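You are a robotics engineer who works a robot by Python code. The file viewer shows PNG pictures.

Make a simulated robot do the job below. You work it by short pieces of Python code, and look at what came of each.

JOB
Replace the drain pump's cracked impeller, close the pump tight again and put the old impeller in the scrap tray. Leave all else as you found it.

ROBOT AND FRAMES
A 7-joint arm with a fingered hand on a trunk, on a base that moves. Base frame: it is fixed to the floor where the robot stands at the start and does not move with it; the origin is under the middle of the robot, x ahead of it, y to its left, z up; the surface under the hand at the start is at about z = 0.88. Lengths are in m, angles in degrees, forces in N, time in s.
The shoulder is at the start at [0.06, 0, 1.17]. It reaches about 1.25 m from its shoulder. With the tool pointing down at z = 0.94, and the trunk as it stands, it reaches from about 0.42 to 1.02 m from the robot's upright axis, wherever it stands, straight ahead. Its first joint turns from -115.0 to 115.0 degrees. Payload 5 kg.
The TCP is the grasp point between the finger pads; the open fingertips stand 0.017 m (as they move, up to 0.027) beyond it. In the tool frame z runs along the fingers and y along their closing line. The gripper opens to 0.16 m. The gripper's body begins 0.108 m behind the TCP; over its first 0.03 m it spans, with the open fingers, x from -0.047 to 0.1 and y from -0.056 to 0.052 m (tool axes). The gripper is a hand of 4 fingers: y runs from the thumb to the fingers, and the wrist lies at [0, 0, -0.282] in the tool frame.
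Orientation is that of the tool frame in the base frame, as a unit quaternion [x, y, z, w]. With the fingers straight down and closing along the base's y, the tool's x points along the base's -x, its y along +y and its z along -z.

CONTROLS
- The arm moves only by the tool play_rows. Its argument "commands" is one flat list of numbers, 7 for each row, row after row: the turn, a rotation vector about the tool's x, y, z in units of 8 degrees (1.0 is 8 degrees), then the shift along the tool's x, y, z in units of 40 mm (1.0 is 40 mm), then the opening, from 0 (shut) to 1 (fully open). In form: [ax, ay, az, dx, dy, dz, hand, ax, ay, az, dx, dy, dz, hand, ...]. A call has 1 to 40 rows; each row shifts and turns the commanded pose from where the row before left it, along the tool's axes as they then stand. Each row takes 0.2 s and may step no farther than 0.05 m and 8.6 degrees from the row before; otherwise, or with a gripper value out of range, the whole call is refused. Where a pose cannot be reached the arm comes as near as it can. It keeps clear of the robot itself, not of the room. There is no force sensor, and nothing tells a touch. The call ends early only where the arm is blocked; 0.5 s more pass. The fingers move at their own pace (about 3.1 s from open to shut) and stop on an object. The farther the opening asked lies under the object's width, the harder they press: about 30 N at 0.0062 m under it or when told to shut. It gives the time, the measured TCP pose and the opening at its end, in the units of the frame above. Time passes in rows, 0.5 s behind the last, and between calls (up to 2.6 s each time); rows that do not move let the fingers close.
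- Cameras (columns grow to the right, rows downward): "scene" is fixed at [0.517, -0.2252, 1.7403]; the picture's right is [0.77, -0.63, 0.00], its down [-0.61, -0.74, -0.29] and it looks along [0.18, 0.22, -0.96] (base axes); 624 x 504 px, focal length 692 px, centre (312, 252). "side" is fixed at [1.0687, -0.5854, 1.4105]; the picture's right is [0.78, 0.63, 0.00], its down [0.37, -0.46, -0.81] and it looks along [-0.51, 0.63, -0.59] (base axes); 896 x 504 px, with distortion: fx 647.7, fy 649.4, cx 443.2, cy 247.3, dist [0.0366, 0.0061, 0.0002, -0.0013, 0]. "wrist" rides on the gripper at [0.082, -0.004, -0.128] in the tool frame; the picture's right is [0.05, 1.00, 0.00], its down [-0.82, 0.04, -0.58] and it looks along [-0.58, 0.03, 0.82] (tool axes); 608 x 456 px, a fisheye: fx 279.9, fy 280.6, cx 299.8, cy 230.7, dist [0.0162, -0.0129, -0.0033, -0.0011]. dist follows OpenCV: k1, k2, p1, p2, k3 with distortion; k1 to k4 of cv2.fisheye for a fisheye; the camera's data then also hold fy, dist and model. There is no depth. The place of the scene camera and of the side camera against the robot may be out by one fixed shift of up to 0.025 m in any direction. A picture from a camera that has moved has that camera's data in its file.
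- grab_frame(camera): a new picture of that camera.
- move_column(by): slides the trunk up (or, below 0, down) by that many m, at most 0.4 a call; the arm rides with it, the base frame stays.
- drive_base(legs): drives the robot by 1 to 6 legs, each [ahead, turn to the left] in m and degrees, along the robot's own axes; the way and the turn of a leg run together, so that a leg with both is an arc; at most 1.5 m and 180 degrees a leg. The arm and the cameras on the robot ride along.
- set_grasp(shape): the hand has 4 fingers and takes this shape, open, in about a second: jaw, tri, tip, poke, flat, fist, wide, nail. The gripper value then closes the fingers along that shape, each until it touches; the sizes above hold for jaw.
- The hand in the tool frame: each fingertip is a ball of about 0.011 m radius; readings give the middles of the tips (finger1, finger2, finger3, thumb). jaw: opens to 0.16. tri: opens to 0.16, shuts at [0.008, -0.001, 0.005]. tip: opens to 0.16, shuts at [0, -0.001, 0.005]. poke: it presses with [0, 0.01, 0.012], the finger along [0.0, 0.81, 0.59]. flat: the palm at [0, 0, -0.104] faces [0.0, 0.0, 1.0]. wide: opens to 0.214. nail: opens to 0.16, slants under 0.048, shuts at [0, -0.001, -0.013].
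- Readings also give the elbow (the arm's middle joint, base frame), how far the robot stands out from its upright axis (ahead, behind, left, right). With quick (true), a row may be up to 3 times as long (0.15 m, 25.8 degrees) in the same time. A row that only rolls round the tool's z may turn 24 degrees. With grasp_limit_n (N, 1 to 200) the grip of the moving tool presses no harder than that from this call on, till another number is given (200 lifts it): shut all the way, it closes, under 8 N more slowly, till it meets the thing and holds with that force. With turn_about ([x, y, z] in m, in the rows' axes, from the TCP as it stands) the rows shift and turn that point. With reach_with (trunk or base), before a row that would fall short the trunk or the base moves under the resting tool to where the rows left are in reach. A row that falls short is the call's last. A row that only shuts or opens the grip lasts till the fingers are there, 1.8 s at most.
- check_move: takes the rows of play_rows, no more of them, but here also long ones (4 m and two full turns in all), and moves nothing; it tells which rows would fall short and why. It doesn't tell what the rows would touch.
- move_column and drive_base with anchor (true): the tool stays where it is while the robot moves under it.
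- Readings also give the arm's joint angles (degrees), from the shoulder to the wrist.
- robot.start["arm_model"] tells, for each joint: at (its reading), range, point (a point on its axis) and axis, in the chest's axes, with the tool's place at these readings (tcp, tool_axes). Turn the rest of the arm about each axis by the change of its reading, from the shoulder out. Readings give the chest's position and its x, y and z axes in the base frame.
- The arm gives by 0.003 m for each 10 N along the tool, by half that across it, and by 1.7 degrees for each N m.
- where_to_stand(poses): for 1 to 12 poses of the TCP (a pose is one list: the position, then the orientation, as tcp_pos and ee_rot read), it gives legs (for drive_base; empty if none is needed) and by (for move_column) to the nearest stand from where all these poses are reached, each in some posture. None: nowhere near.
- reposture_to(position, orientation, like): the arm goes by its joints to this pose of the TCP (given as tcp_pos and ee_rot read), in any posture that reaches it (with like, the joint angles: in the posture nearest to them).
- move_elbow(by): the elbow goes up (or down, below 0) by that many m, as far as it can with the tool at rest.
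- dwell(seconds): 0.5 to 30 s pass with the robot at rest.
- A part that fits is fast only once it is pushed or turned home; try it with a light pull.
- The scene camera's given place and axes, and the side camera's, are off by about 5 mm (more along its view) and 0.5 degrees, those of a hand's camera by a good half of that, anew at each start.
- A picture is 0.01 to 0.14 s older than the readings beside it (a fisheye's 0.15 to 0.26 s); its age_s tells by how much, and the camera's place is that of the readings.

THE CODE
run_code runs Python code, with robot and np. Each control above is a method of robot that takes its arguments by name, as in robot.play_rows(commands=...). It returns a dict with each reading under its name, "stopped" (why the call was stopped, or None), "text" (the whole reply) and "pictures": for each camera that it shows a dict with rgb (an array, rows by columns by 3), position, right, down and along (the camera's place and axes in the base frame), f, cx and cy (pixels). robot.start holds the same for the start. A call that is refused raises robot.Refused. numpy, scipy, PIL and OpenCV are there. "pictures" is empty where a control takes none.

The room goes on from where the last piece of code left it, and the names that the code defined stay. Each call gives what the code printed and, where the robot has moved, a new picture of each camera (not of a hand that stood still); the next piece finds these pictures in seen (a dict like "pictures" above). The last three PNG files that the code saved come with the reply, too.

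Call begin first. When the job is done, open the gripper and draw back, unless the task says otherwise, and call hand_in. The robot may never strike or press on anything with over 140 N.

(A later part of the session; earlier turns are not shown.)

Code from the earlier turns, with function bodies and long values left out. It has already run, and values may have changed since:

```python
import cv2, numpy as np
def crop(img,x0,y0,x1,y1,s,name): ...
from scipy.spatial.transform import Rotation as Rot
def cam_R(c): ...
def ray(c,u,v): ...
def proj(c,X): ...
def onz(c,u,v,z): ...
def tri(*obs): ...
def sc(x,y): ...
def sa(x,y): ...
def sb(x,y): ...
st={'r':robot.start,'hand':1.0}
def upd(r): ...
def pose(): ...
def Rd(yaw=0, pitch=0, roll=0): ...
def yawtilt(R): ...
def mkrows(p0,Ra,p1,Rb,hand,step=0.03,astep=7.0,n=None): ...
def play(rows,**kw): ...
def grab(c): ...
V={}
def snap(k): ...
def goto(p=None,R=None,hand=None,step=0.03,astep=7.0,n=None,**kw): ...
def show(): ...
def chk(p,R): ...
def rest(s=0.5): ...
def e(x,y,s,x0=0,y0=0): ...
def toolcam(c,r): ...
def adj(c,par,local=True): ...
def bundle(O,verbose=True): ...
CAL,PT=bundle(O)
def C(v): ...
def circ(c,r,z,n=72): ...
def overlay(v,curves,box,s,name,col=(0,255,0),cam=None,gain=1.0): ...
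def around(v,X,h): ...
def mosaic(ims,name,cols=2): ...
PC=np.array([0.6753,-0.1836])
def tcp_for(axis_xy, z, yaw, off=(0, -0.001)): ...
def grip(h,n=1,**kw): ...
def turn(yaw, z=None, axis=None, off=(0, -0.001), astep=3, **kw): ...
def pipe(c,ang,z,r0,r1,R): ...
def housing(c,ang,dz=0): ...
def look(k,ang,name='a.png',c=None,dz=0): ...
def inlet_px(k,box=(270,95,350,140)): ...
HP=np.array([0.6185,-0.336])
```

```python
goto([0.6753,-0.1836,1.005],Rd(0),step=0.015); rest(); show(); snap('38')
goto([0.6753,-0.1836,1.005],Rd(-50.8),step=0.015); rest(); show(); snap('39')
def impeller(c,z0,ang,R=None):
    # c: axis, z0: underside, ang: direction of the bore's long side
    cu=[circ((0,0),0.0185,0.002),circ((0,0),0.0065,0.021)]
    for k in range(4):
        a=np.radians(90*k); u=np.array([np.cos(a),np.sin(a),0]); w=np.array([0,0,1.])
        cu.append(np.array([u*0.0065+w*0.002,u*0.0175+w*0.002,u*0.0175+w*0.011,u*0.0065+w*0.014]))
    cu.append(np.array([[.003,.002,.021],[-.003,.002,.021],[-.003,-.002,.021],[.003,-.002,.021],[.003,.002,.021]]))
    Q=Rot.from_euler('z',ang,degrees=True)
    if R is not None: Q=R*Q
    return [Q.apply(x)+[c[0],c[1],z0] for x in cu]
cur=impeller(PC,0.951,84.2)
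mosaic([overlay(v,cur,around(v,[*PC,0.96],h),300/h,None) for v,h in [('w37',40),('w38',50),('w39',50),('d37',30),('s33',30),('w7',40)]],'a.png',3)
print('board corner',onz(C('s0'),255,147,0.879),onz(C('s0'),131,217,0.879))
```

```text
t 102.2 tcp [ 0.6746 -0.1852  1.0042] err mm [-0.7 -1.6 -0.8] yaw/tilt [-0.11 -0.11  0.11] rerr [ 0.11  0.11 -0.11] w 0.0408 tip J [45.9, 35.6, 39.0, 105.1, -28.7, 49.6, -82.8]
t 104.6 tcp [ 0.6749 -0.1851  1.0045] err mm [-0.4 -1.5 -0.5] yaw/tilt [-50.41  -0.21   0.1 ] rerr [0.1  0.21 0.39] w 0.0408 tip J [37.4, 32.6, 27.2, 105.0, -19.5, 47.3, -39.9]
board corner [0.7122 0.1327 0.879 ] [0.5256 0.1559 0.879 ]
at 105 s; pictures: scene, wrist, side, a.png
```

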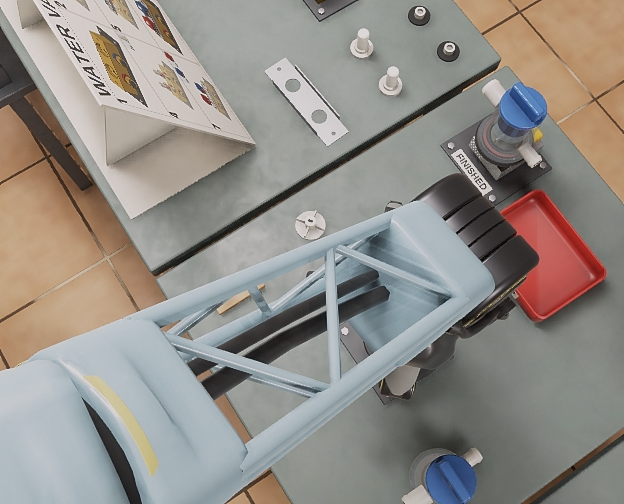

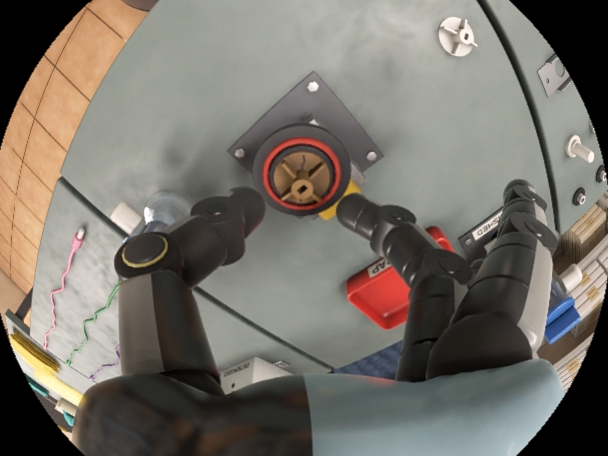

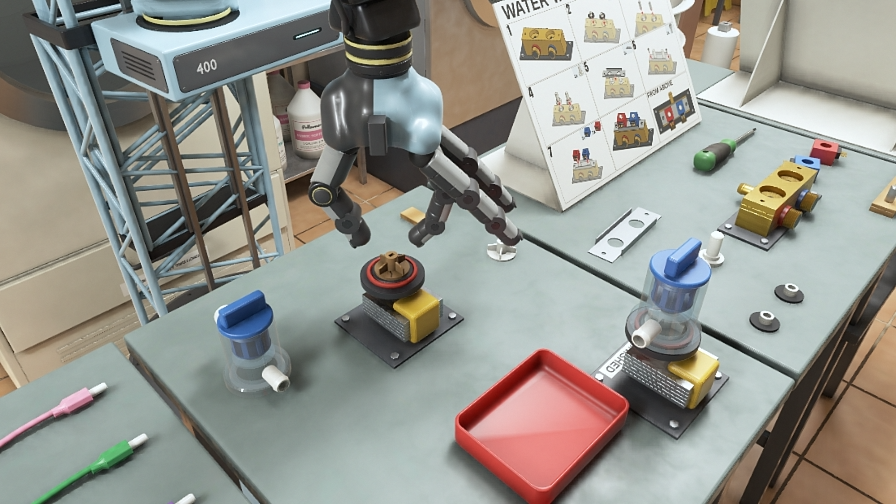

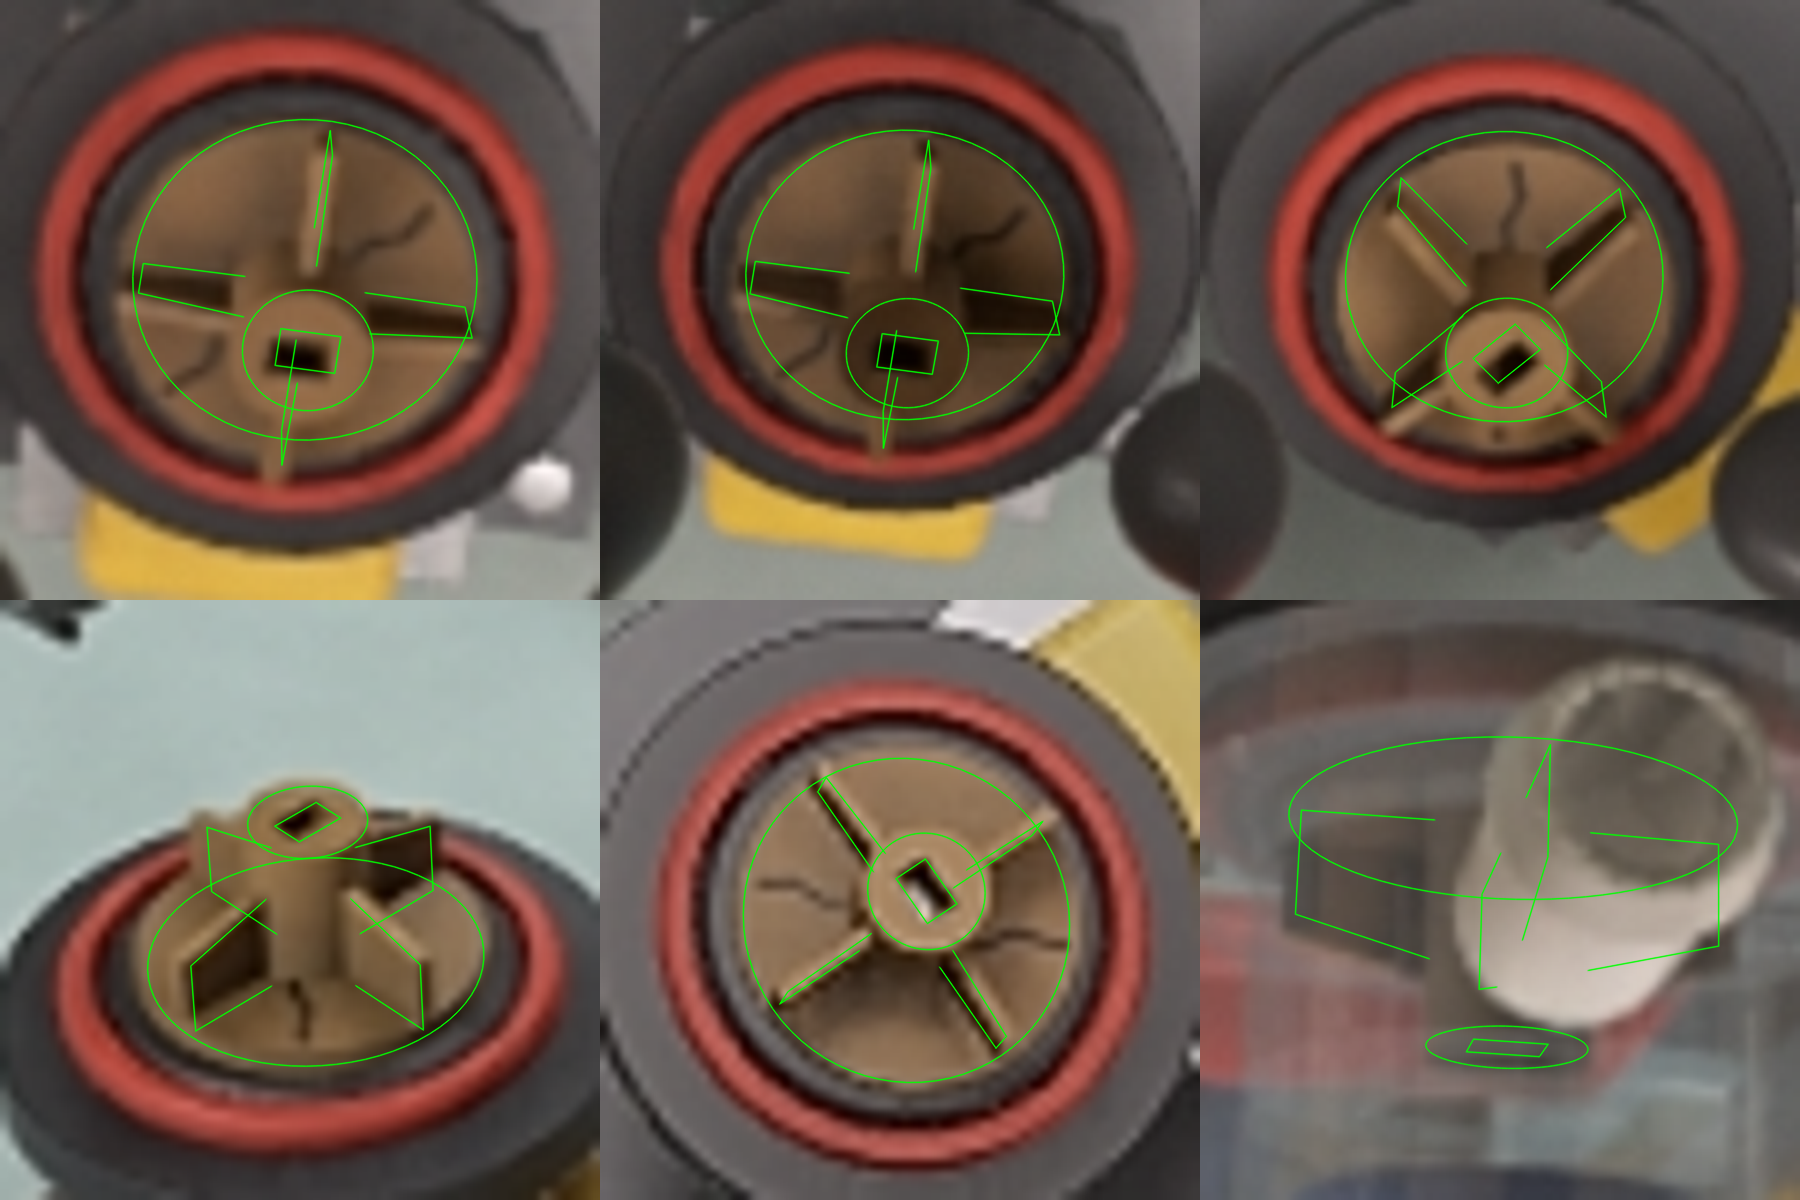

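```python
PC=np.array([0.6752,-0.1838])
def impeller(c,z0,ang,R=None):
    cu=[circ((0,0),0.0195,0.0025),circ((0,0),0.0065,0.020)]
    for k in range(4):
        a=np.radians(90*k); u=np.array([np.cos(a),np.sin(a),0]); w=np.array([0,0,1.])
        cu.append(np.array([u*0.0065+w*0.0025,u*0.0188+w*0.0025,u*0.0188+w*0.0112,u*0.0065+w*0.0142]))
    cu.append(np.array([[.0028,.0018,.02],[-.0028,.0018,.02],[-.0028,-.0018,.02],[.0028,-.0018,.02],[.0028,.0018,.02]]))
    Q=Rot.from_euler('z',ang,degrees=True)
    if R is not None: Q=R*Q
    return [Q.apply(x)+[c[0],c[1],z0] for x in cu]
# mean camera-in-tool, with the fitted mount error
ks=[k[1:] for k in V if k[0]=='w' and 'r'+k[1:] in V]
tc=[toolcam(V['w'+k],V['r'+k]) for k in ks]
CP=np.mean([t[0] for t in tc],0); CR=Rot.from_matrix([t[1] for t in tc]).mean().as_matrix(); print(CP,CR)
def wcam(p,R):
    c={k:V['w0'][k] for k in('f','fy','cx','cy','dist','model')}
    c['position']=np.array(p)+R.apply(CP); M=CR@R.as_matrix().T; c['right'],c['down'],c['along']=M
    return adj(c,CAL['w'])
WT=wcam([0,0,0],Rot.identity())
PIN=np.array([0,-0.0014,0.005])
ROLL=-3.3
def pinch_pose(X,yaw):
    R=Rd(yaw,0,ROLL); return np.array(X)-R.apply(PIN),R
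def ball(c,X,r=0.011):
    d=np.array(X)-c['position']; L=np.linalg.norm(d); d/=L; a=np.cross(d,[0.3,0.1,1]); a/=np.linalg.norm(a); b=np.cross(d,a)
    t=np.linspace(0,2*np.pi,37)[:,None]; return X+r*(a*np.cos(t)+b*np.sin(t))
def balls_world(c,r,pR=None):
    p,R=(np.array(r['tcp_pos']),Rot.from_quat(r['ee_rot'])) if pR is None else pR
    return [ball(c,p+R.apply(r['fingertips'][i])) for i in(1,3)]
def lookp(k,c,z0,ang,name='a.png'):
    cur=impeller(c,z0,ang); r=V['r'+k]; X=[*c,z0+0.012]
    cw=wcam(st['cp'],st['cR'])
    ims=[overlay('w'+k,cur+balls_world(cw,r,(st['cp'],st['cR'])),(220,120,380,280),5.5,None,cam=cw,gain=1.4),overlay('d'+k,cur+balls_world(C('d'+k),r,(st['cp'],st['cR'])),around('d'+k,X,44),10,None,gain=1.2)]
    if name: mosaic(ims,name)
    return ims
goto(*pinch_pose([*PC,0.985],-50.8),step=0.01); grip(0.17,1)
goto(*pinch_pose([*PC,0.972],-50.8),step=0.005); rest(); show(); snap('40'); print(st['r']['fingertips'])
lookp('40',PC,0.9525,84.2);
```

```text
[ 0.0817 -0.0042 -0.1282] [[ 0.0514  0.9987  0.0002]
 [-0.8151  0.0421 -0.5777]
 [-0.577   0.0295  0.8162]]
t 106.8 tcp [ 0.6753 -0.1834  0.9903] err mm [-0.8 -0.3  0.2] yaw/tilt [-50.97   2.53   1.84] rerr [-0.24  0.03 -0.18] w 0.0265 tip J [39.4, 33.0, 28.0, 107.0, -18.2, 42.7, -41.2]
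[[0.0306, 0.1226, -0.0132], [-0.0002, 0.0234, 0.006], [-0.0304, 0.1207, -0.0127], [-0.0001, -0.0245, 0.0046]]
t 108.4 tcp [ 0.6749 -0.1845  0.9756] err mm [-1.2 -1.4 -1.5] yaw/tilt [-50.97   2.53   1.84] rerr [-0.24  0.03 -0.18] w 0.027 tip J [38.9, 34.0, 27.3, 107.3, -18.8, 41.5, -40.8]
[[0.0296, 0.1196, -0.0101], [-0.0012, 0.0244, 0.0064], [-0.0303, 0.1226, -0.0124], [0.0001, -0.026, 0.0039]]
at 108 s; pictures: scene, wrist, side, a.png
```

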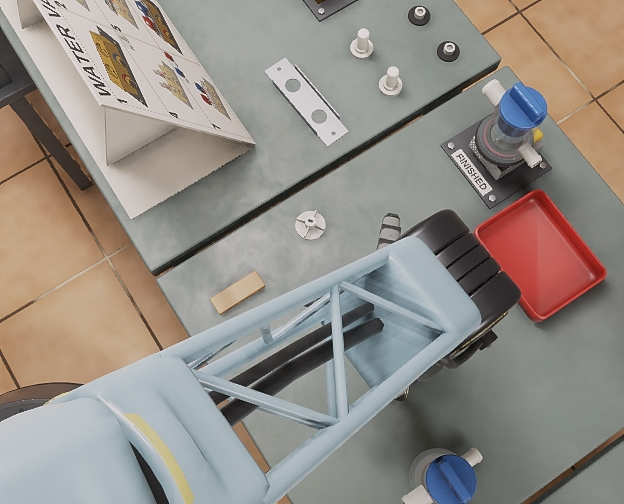

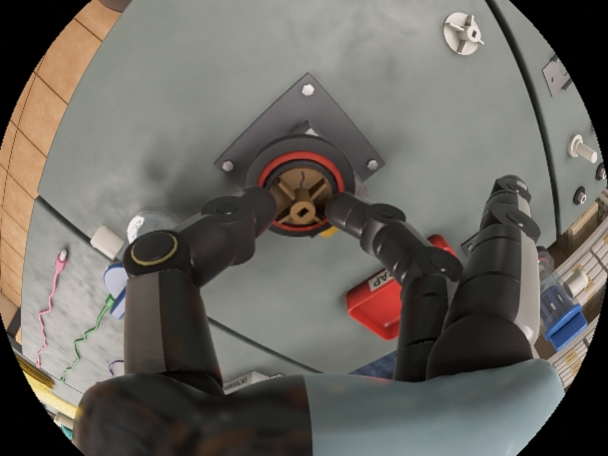

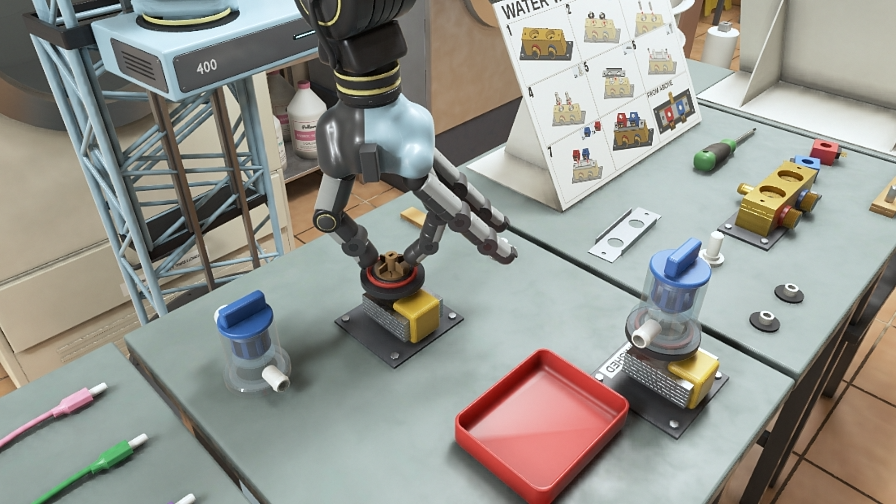

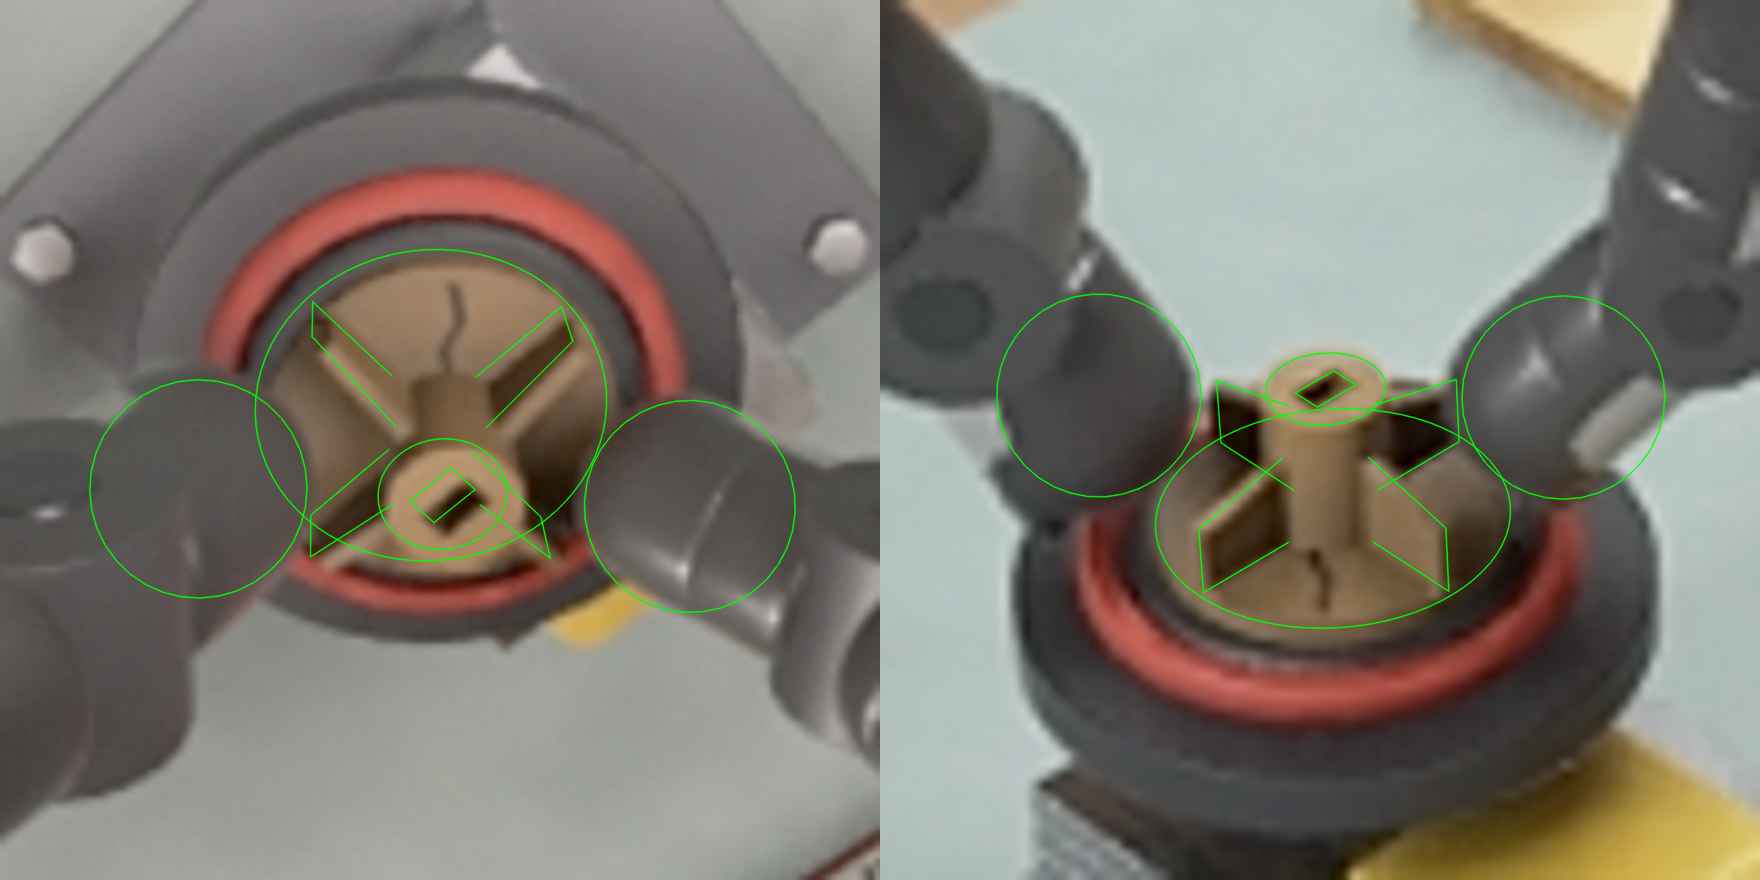

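```python
st['cp']=st['cp']+np.array([-0.0012,-0.0002,-0.0012])
goto(*pinch_pose([*PC,0.9685],-50.8),step=0.003); rest(); show(); snap('41')
i1=lookp('41',PC,0.9525,84.2,None)
grip(0.0,3,grasp_limit_n=20); rest(1.0); show(); print(st['r']['fingertips']); snap('42')
mosaic(i1+lookp('42',PC,0.9525,84.2,None),'a.png')
```

```text
t 109.6 tcp [ 0.6766 -0.1832  0.9736] err mm [ 0.5 -0.1  0. ] yaw/tilt [-50.97   2.53   1.84] rerr [-0.24  0.03 -0.18] w 0.027 tip J [38.7, 34.3, 27.2, 107.3, -18.9, 41.2, -40.6]
t 111.5 tcp [ 0.6764 -0.1832  0.9739] err mm [ 0.3 -0.1  0.3] yaw/tilt [-50.97   2.53   1.84] rerr [-0.24  0.03 -0.18] w 0.0106 tip J [38.6, 34.2, 27.2, 107.3, -18.9, 41.3, -40.6]
[[0.03, 0.1035, 0.0], [0.0001, 0.0133, 0.0054], [-0.0297, 0.1038, 0.0], [-0.0001, -0.0182, 0.004]]
t 112.5 tcp [ 0.6764 -0.1832  0.9739] err mm [ 0.3 -0.1  0.3] yaw/tilt [-50.97   2.53   1.84] rerr [-0.24  0.03 -0.18] w 0.0106 tip J [38.7, 34.2, 27.2, 107.3, -18.9, 41.3, -40.6]
[[0.031, 0.0946, 0.004], [0.0001, 0.0133, 0.0054], [-0.0295, 0.095, 0.0049], [-0.0001, -0.0182, 0.004]]
at 112 s; pictures: scene, wrist, side, a.png
```

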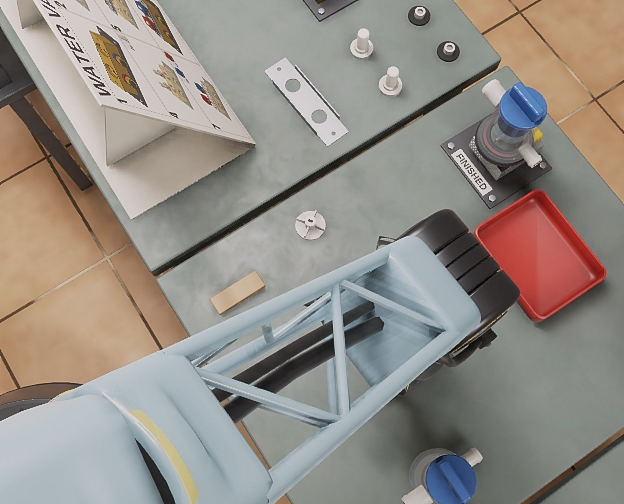

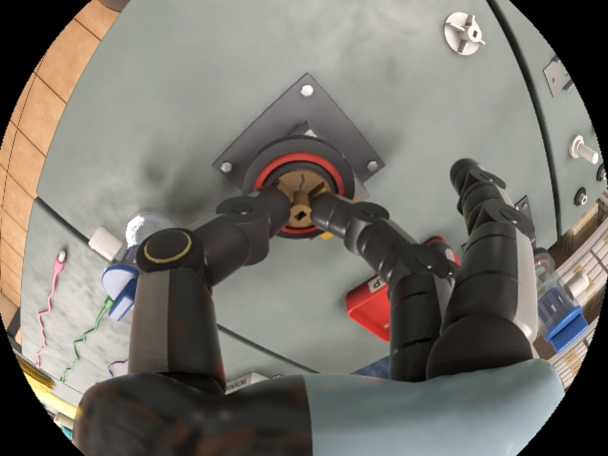

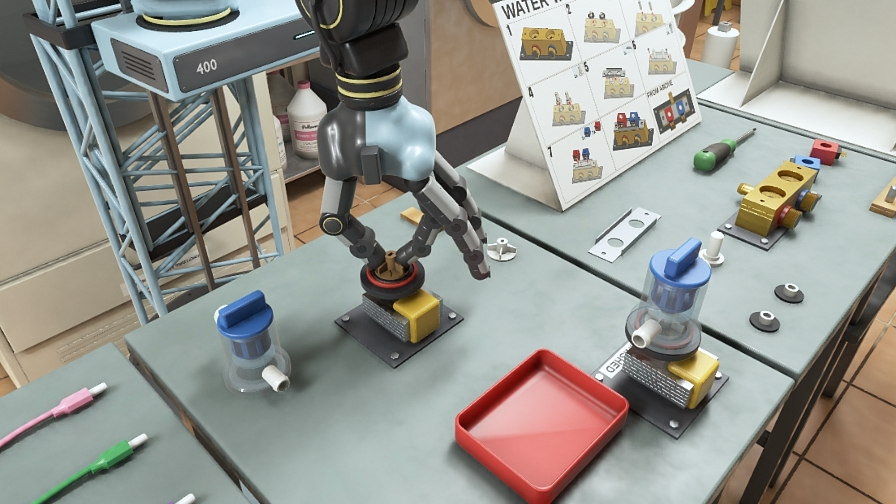

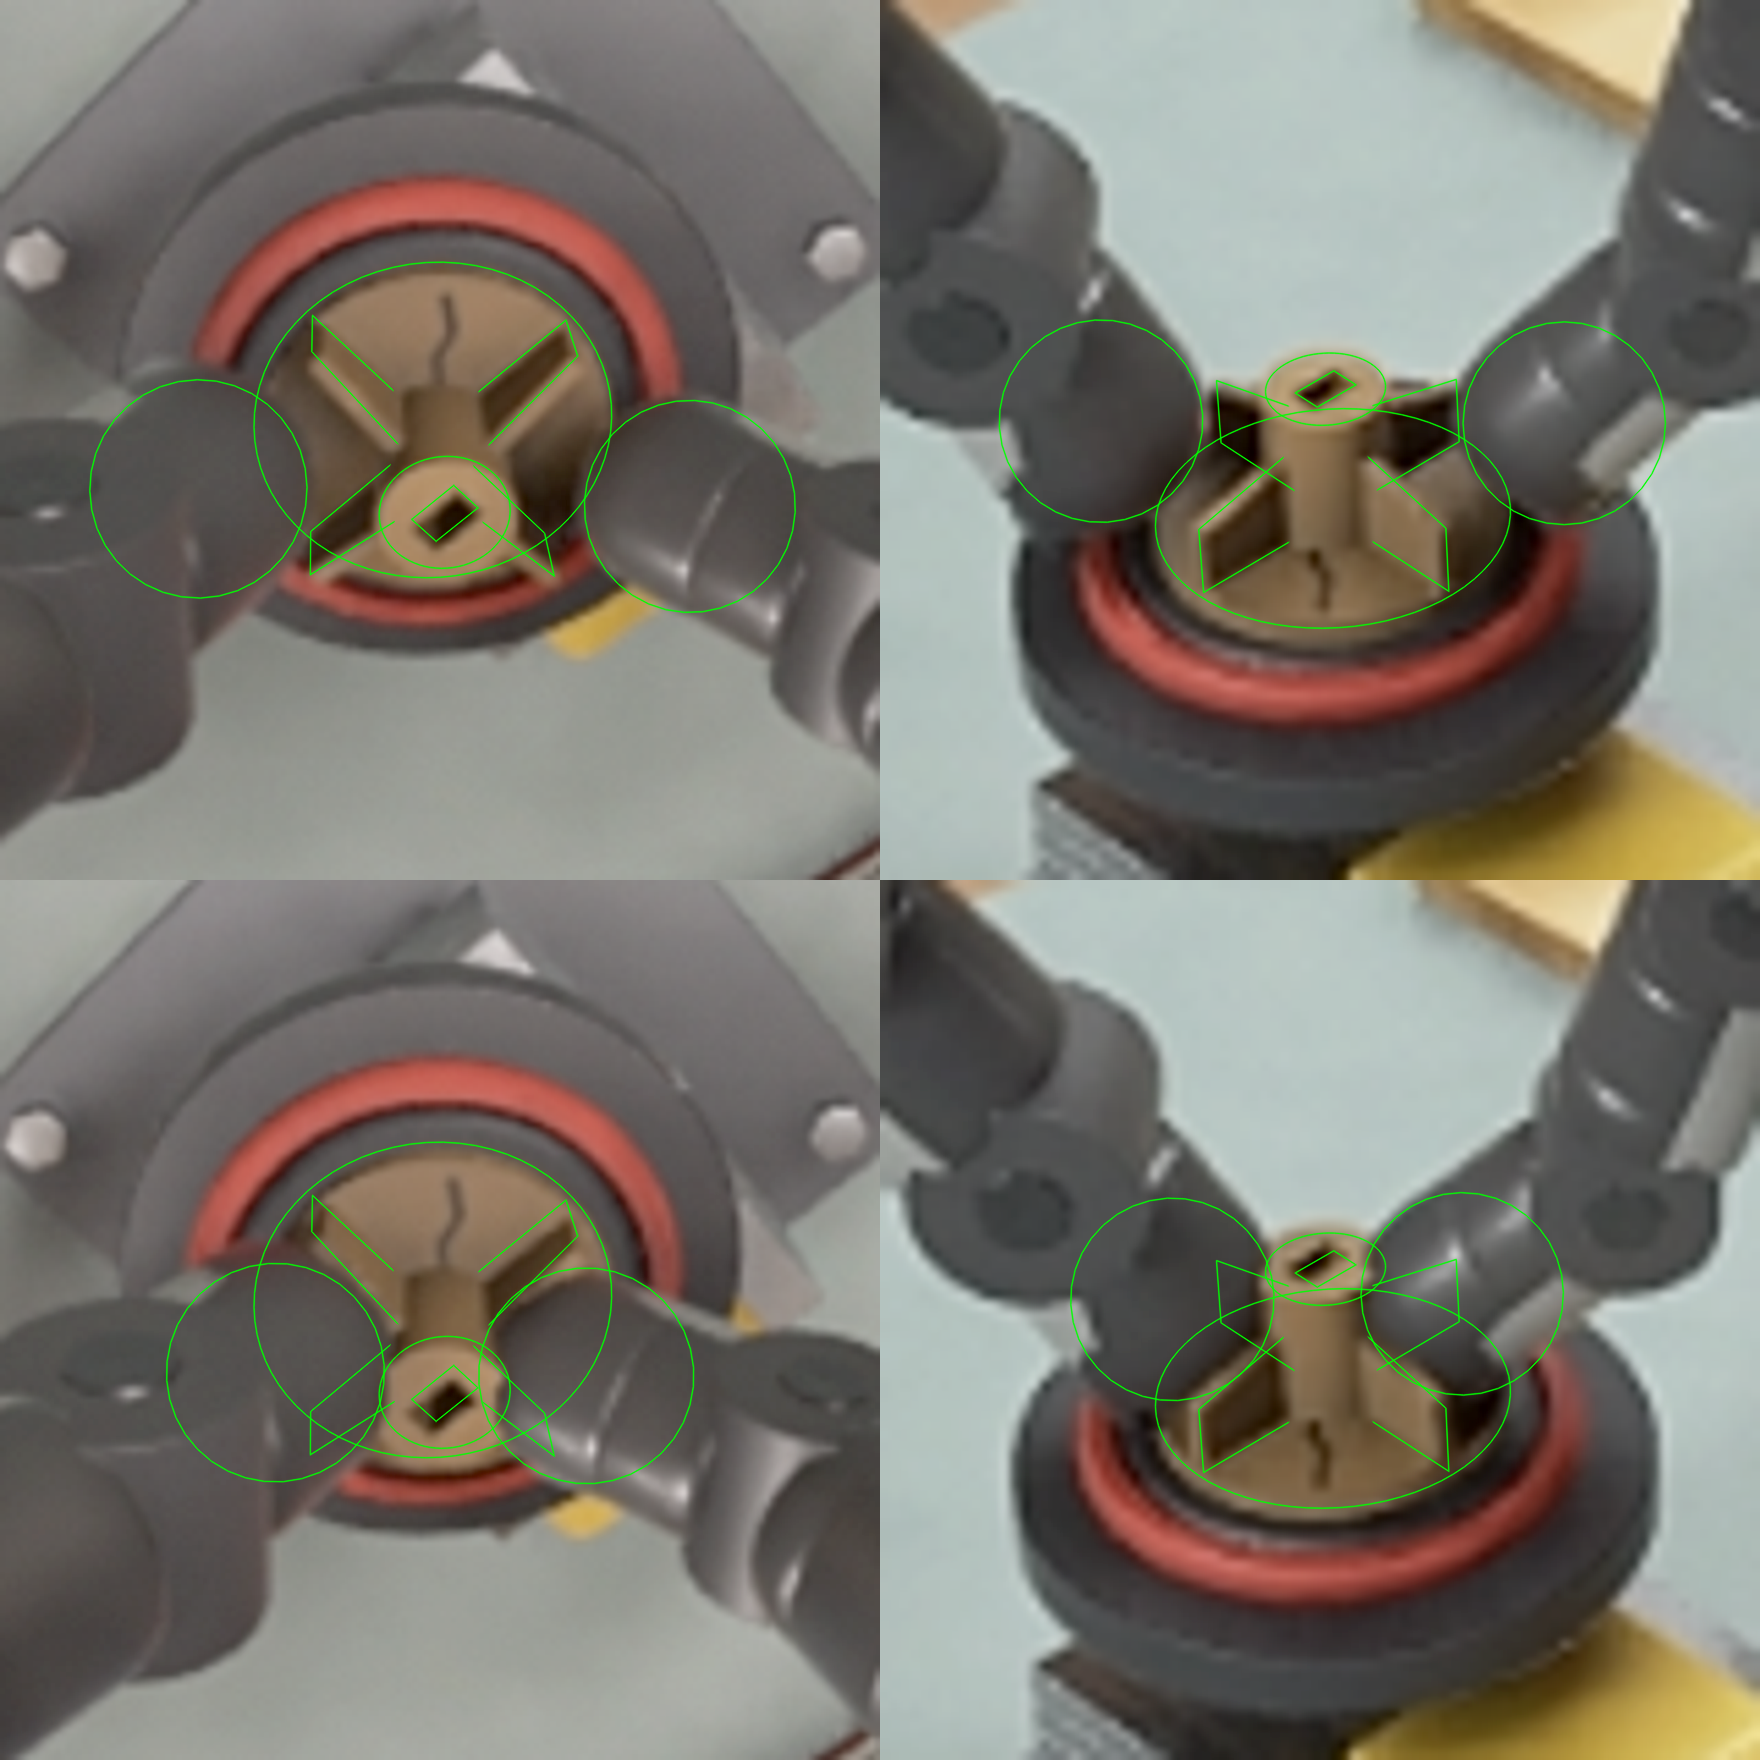

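```python
REF=(st['cp'].copy(),st['cR'])
ims=[]
for z,k in [(0.9715,'43'),(0.9755,'44')]:
    goto(*pinch_pose([*PC,z],-50.8),step=0.0015); rest(); show(); print(st['r']['fingertips']); snap(k)
    ims+=lookp(k,PC,0.9525+z-0.9685,84.2,None)
mosaic(ims,'a.png')
```

```text
t 113.8 tcp [ 0.6761 -0.1827  0.9775] err mm [0.  0.4 0.9] yaw/tilt [-50.97   2.53   1.84] rerr [-0.24  0.03 -0.18] w 0.0099 tip J [38.8, 34.0, 27.3, 107.2, -18.7, 41.6, -40.8]
[[0.031, 0.0946, 0.004], [0.0001, 0.0133, 0.0054], [-0.0295, 0.095, 0.0049], [-0.0001, -0.0182, 0.004]]
t 115.1 tcp [ 0.6761 -0.1835  0.9801] err mm [ 0.  -0.4 -0.5] yaw/tilt [-50.97   2.53   1.84] rerr [-0.24  0.03 -0.18] w 0.0093 tip J [38.9, 33.8, 27.4, 107.1, -18.6, 41.9, -40.9]
[[0.031, 0.0946, 0.004], [-0.0005, 0.0133, 0.0056], [-0.0295, 0.095, 0.0049], [-0.0001, -0.0182, 0.004]]
at 115 s; pictures: scene, wrist, side, a.png
```

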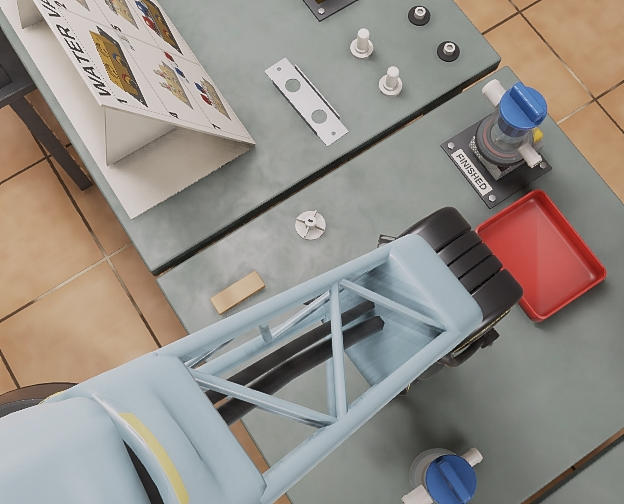

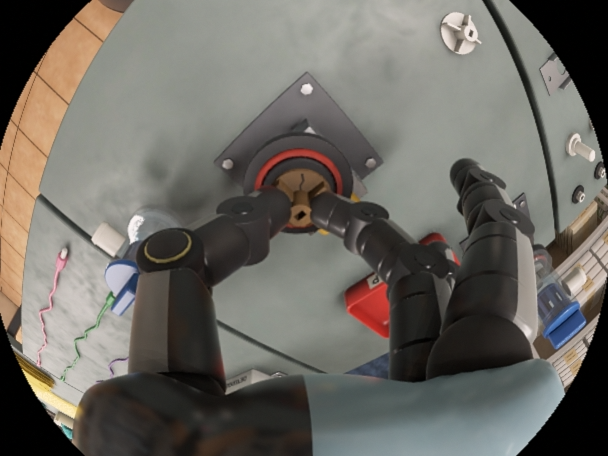

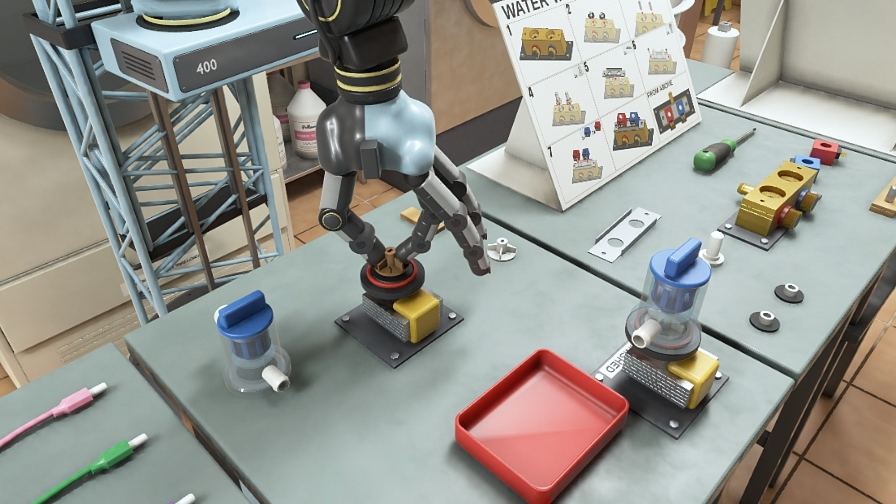

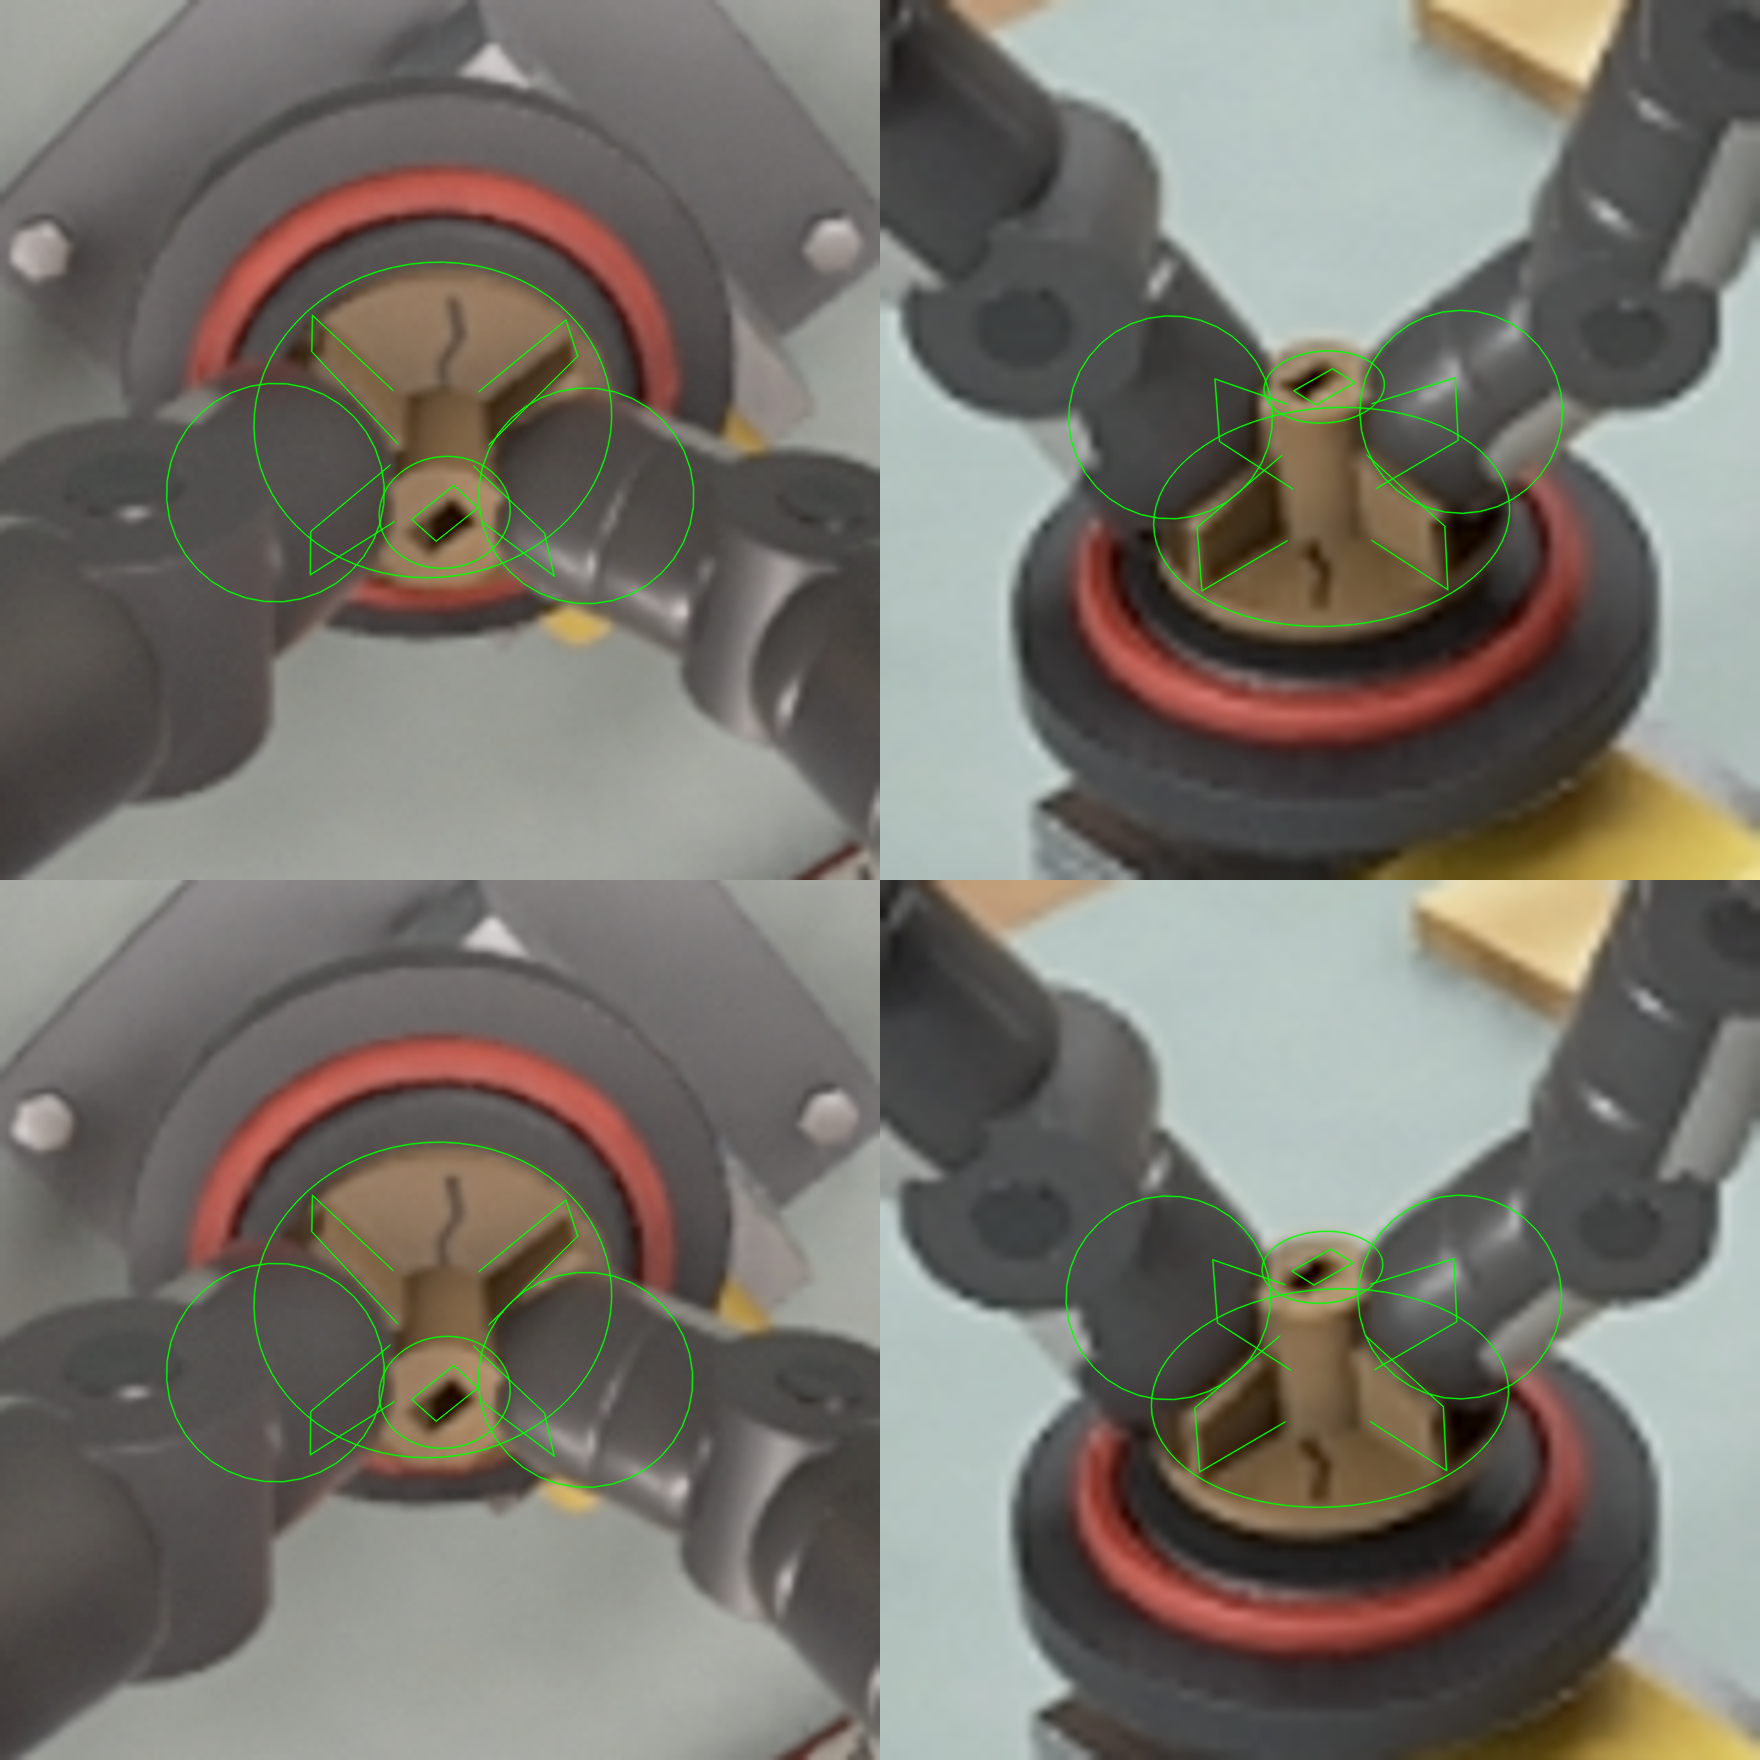

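```python
ims=[]
for z,k in [(0.9835,'45'),(0.9905,'46')]:
    goto(*pinch_pose([*PC,z],-50.8),step=0.002); rest(); show(); snap(k)
    ims+=lookp(k,PC,0.9525+z-0.9685,84.2,None)
mosaic(ims,'a.png')
goto(*pinch_pose([*PC,1.02],-50.8),step=0.008); rest(); show(); snap('47')
print('tray',[onz(C('s0'),*e(x,y,3,280,60),0.905) for x,y in [(775,388),(578,520),(775,785),(982,640)]])
print(tri((C('s0'),*e(775,393,3,280,60)),(C('d0'),627,403)),tri((C('s0'),*e(585,512,3,280,60)),(C('d0'),543,350)))
```

```text
t 116.8 tcp [ 0.6766 -0.1835  0.9897] err mm [ 0.5 -0.4  1.1] yaw/tilt [-50.98   2.32   1.94] rerr [-0.14  0.24 -0.17] w 0.0092 tip J [39.1, 33.2, 27.8, 106.7, -18.1, 42.8, -41.3]
t 118.5 tcp [ 0.6781 -0.1826  0.996 ] err mm [2.  0.5 0.4] yaw/tilt [-50.98   2.32   1.94] rerr [-0.14  0.24 -0.17] w 0.0092 tip J [39.3, 32.7, 28.0, 106.5, -17.8, 43.4, -41.5]
t 120.2 tcp [ 0.6782 -0.1839  1.0263] err mm [ 2.1 -0.8  1.2] yaw/tilt [-51.08   2.47   1.99] rerr [-0.08  0.09 -0.28] w 0.0093 tip J [40.1, 30.5, 29.0, 105.6, -16.3, 46.4, -42.6]
tray [array([ 0.9519, -0.1532,  0.905 ]), array([ 0.8462, -0.1437,  0.905 ]), array([ 0.8313, -0.2765,  0.905 ]), array([ 0.94  , -0.2869,  0.905 ])]
(array([ 0.9495, -0.1547,  0.9074]), [0.0005, 0.0005]) (array([ 0.85  , -0.1433,  0.9063]), [0.0004, 0.0004])
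at 120 s; pictures: scene, wrist, side, a.png
```

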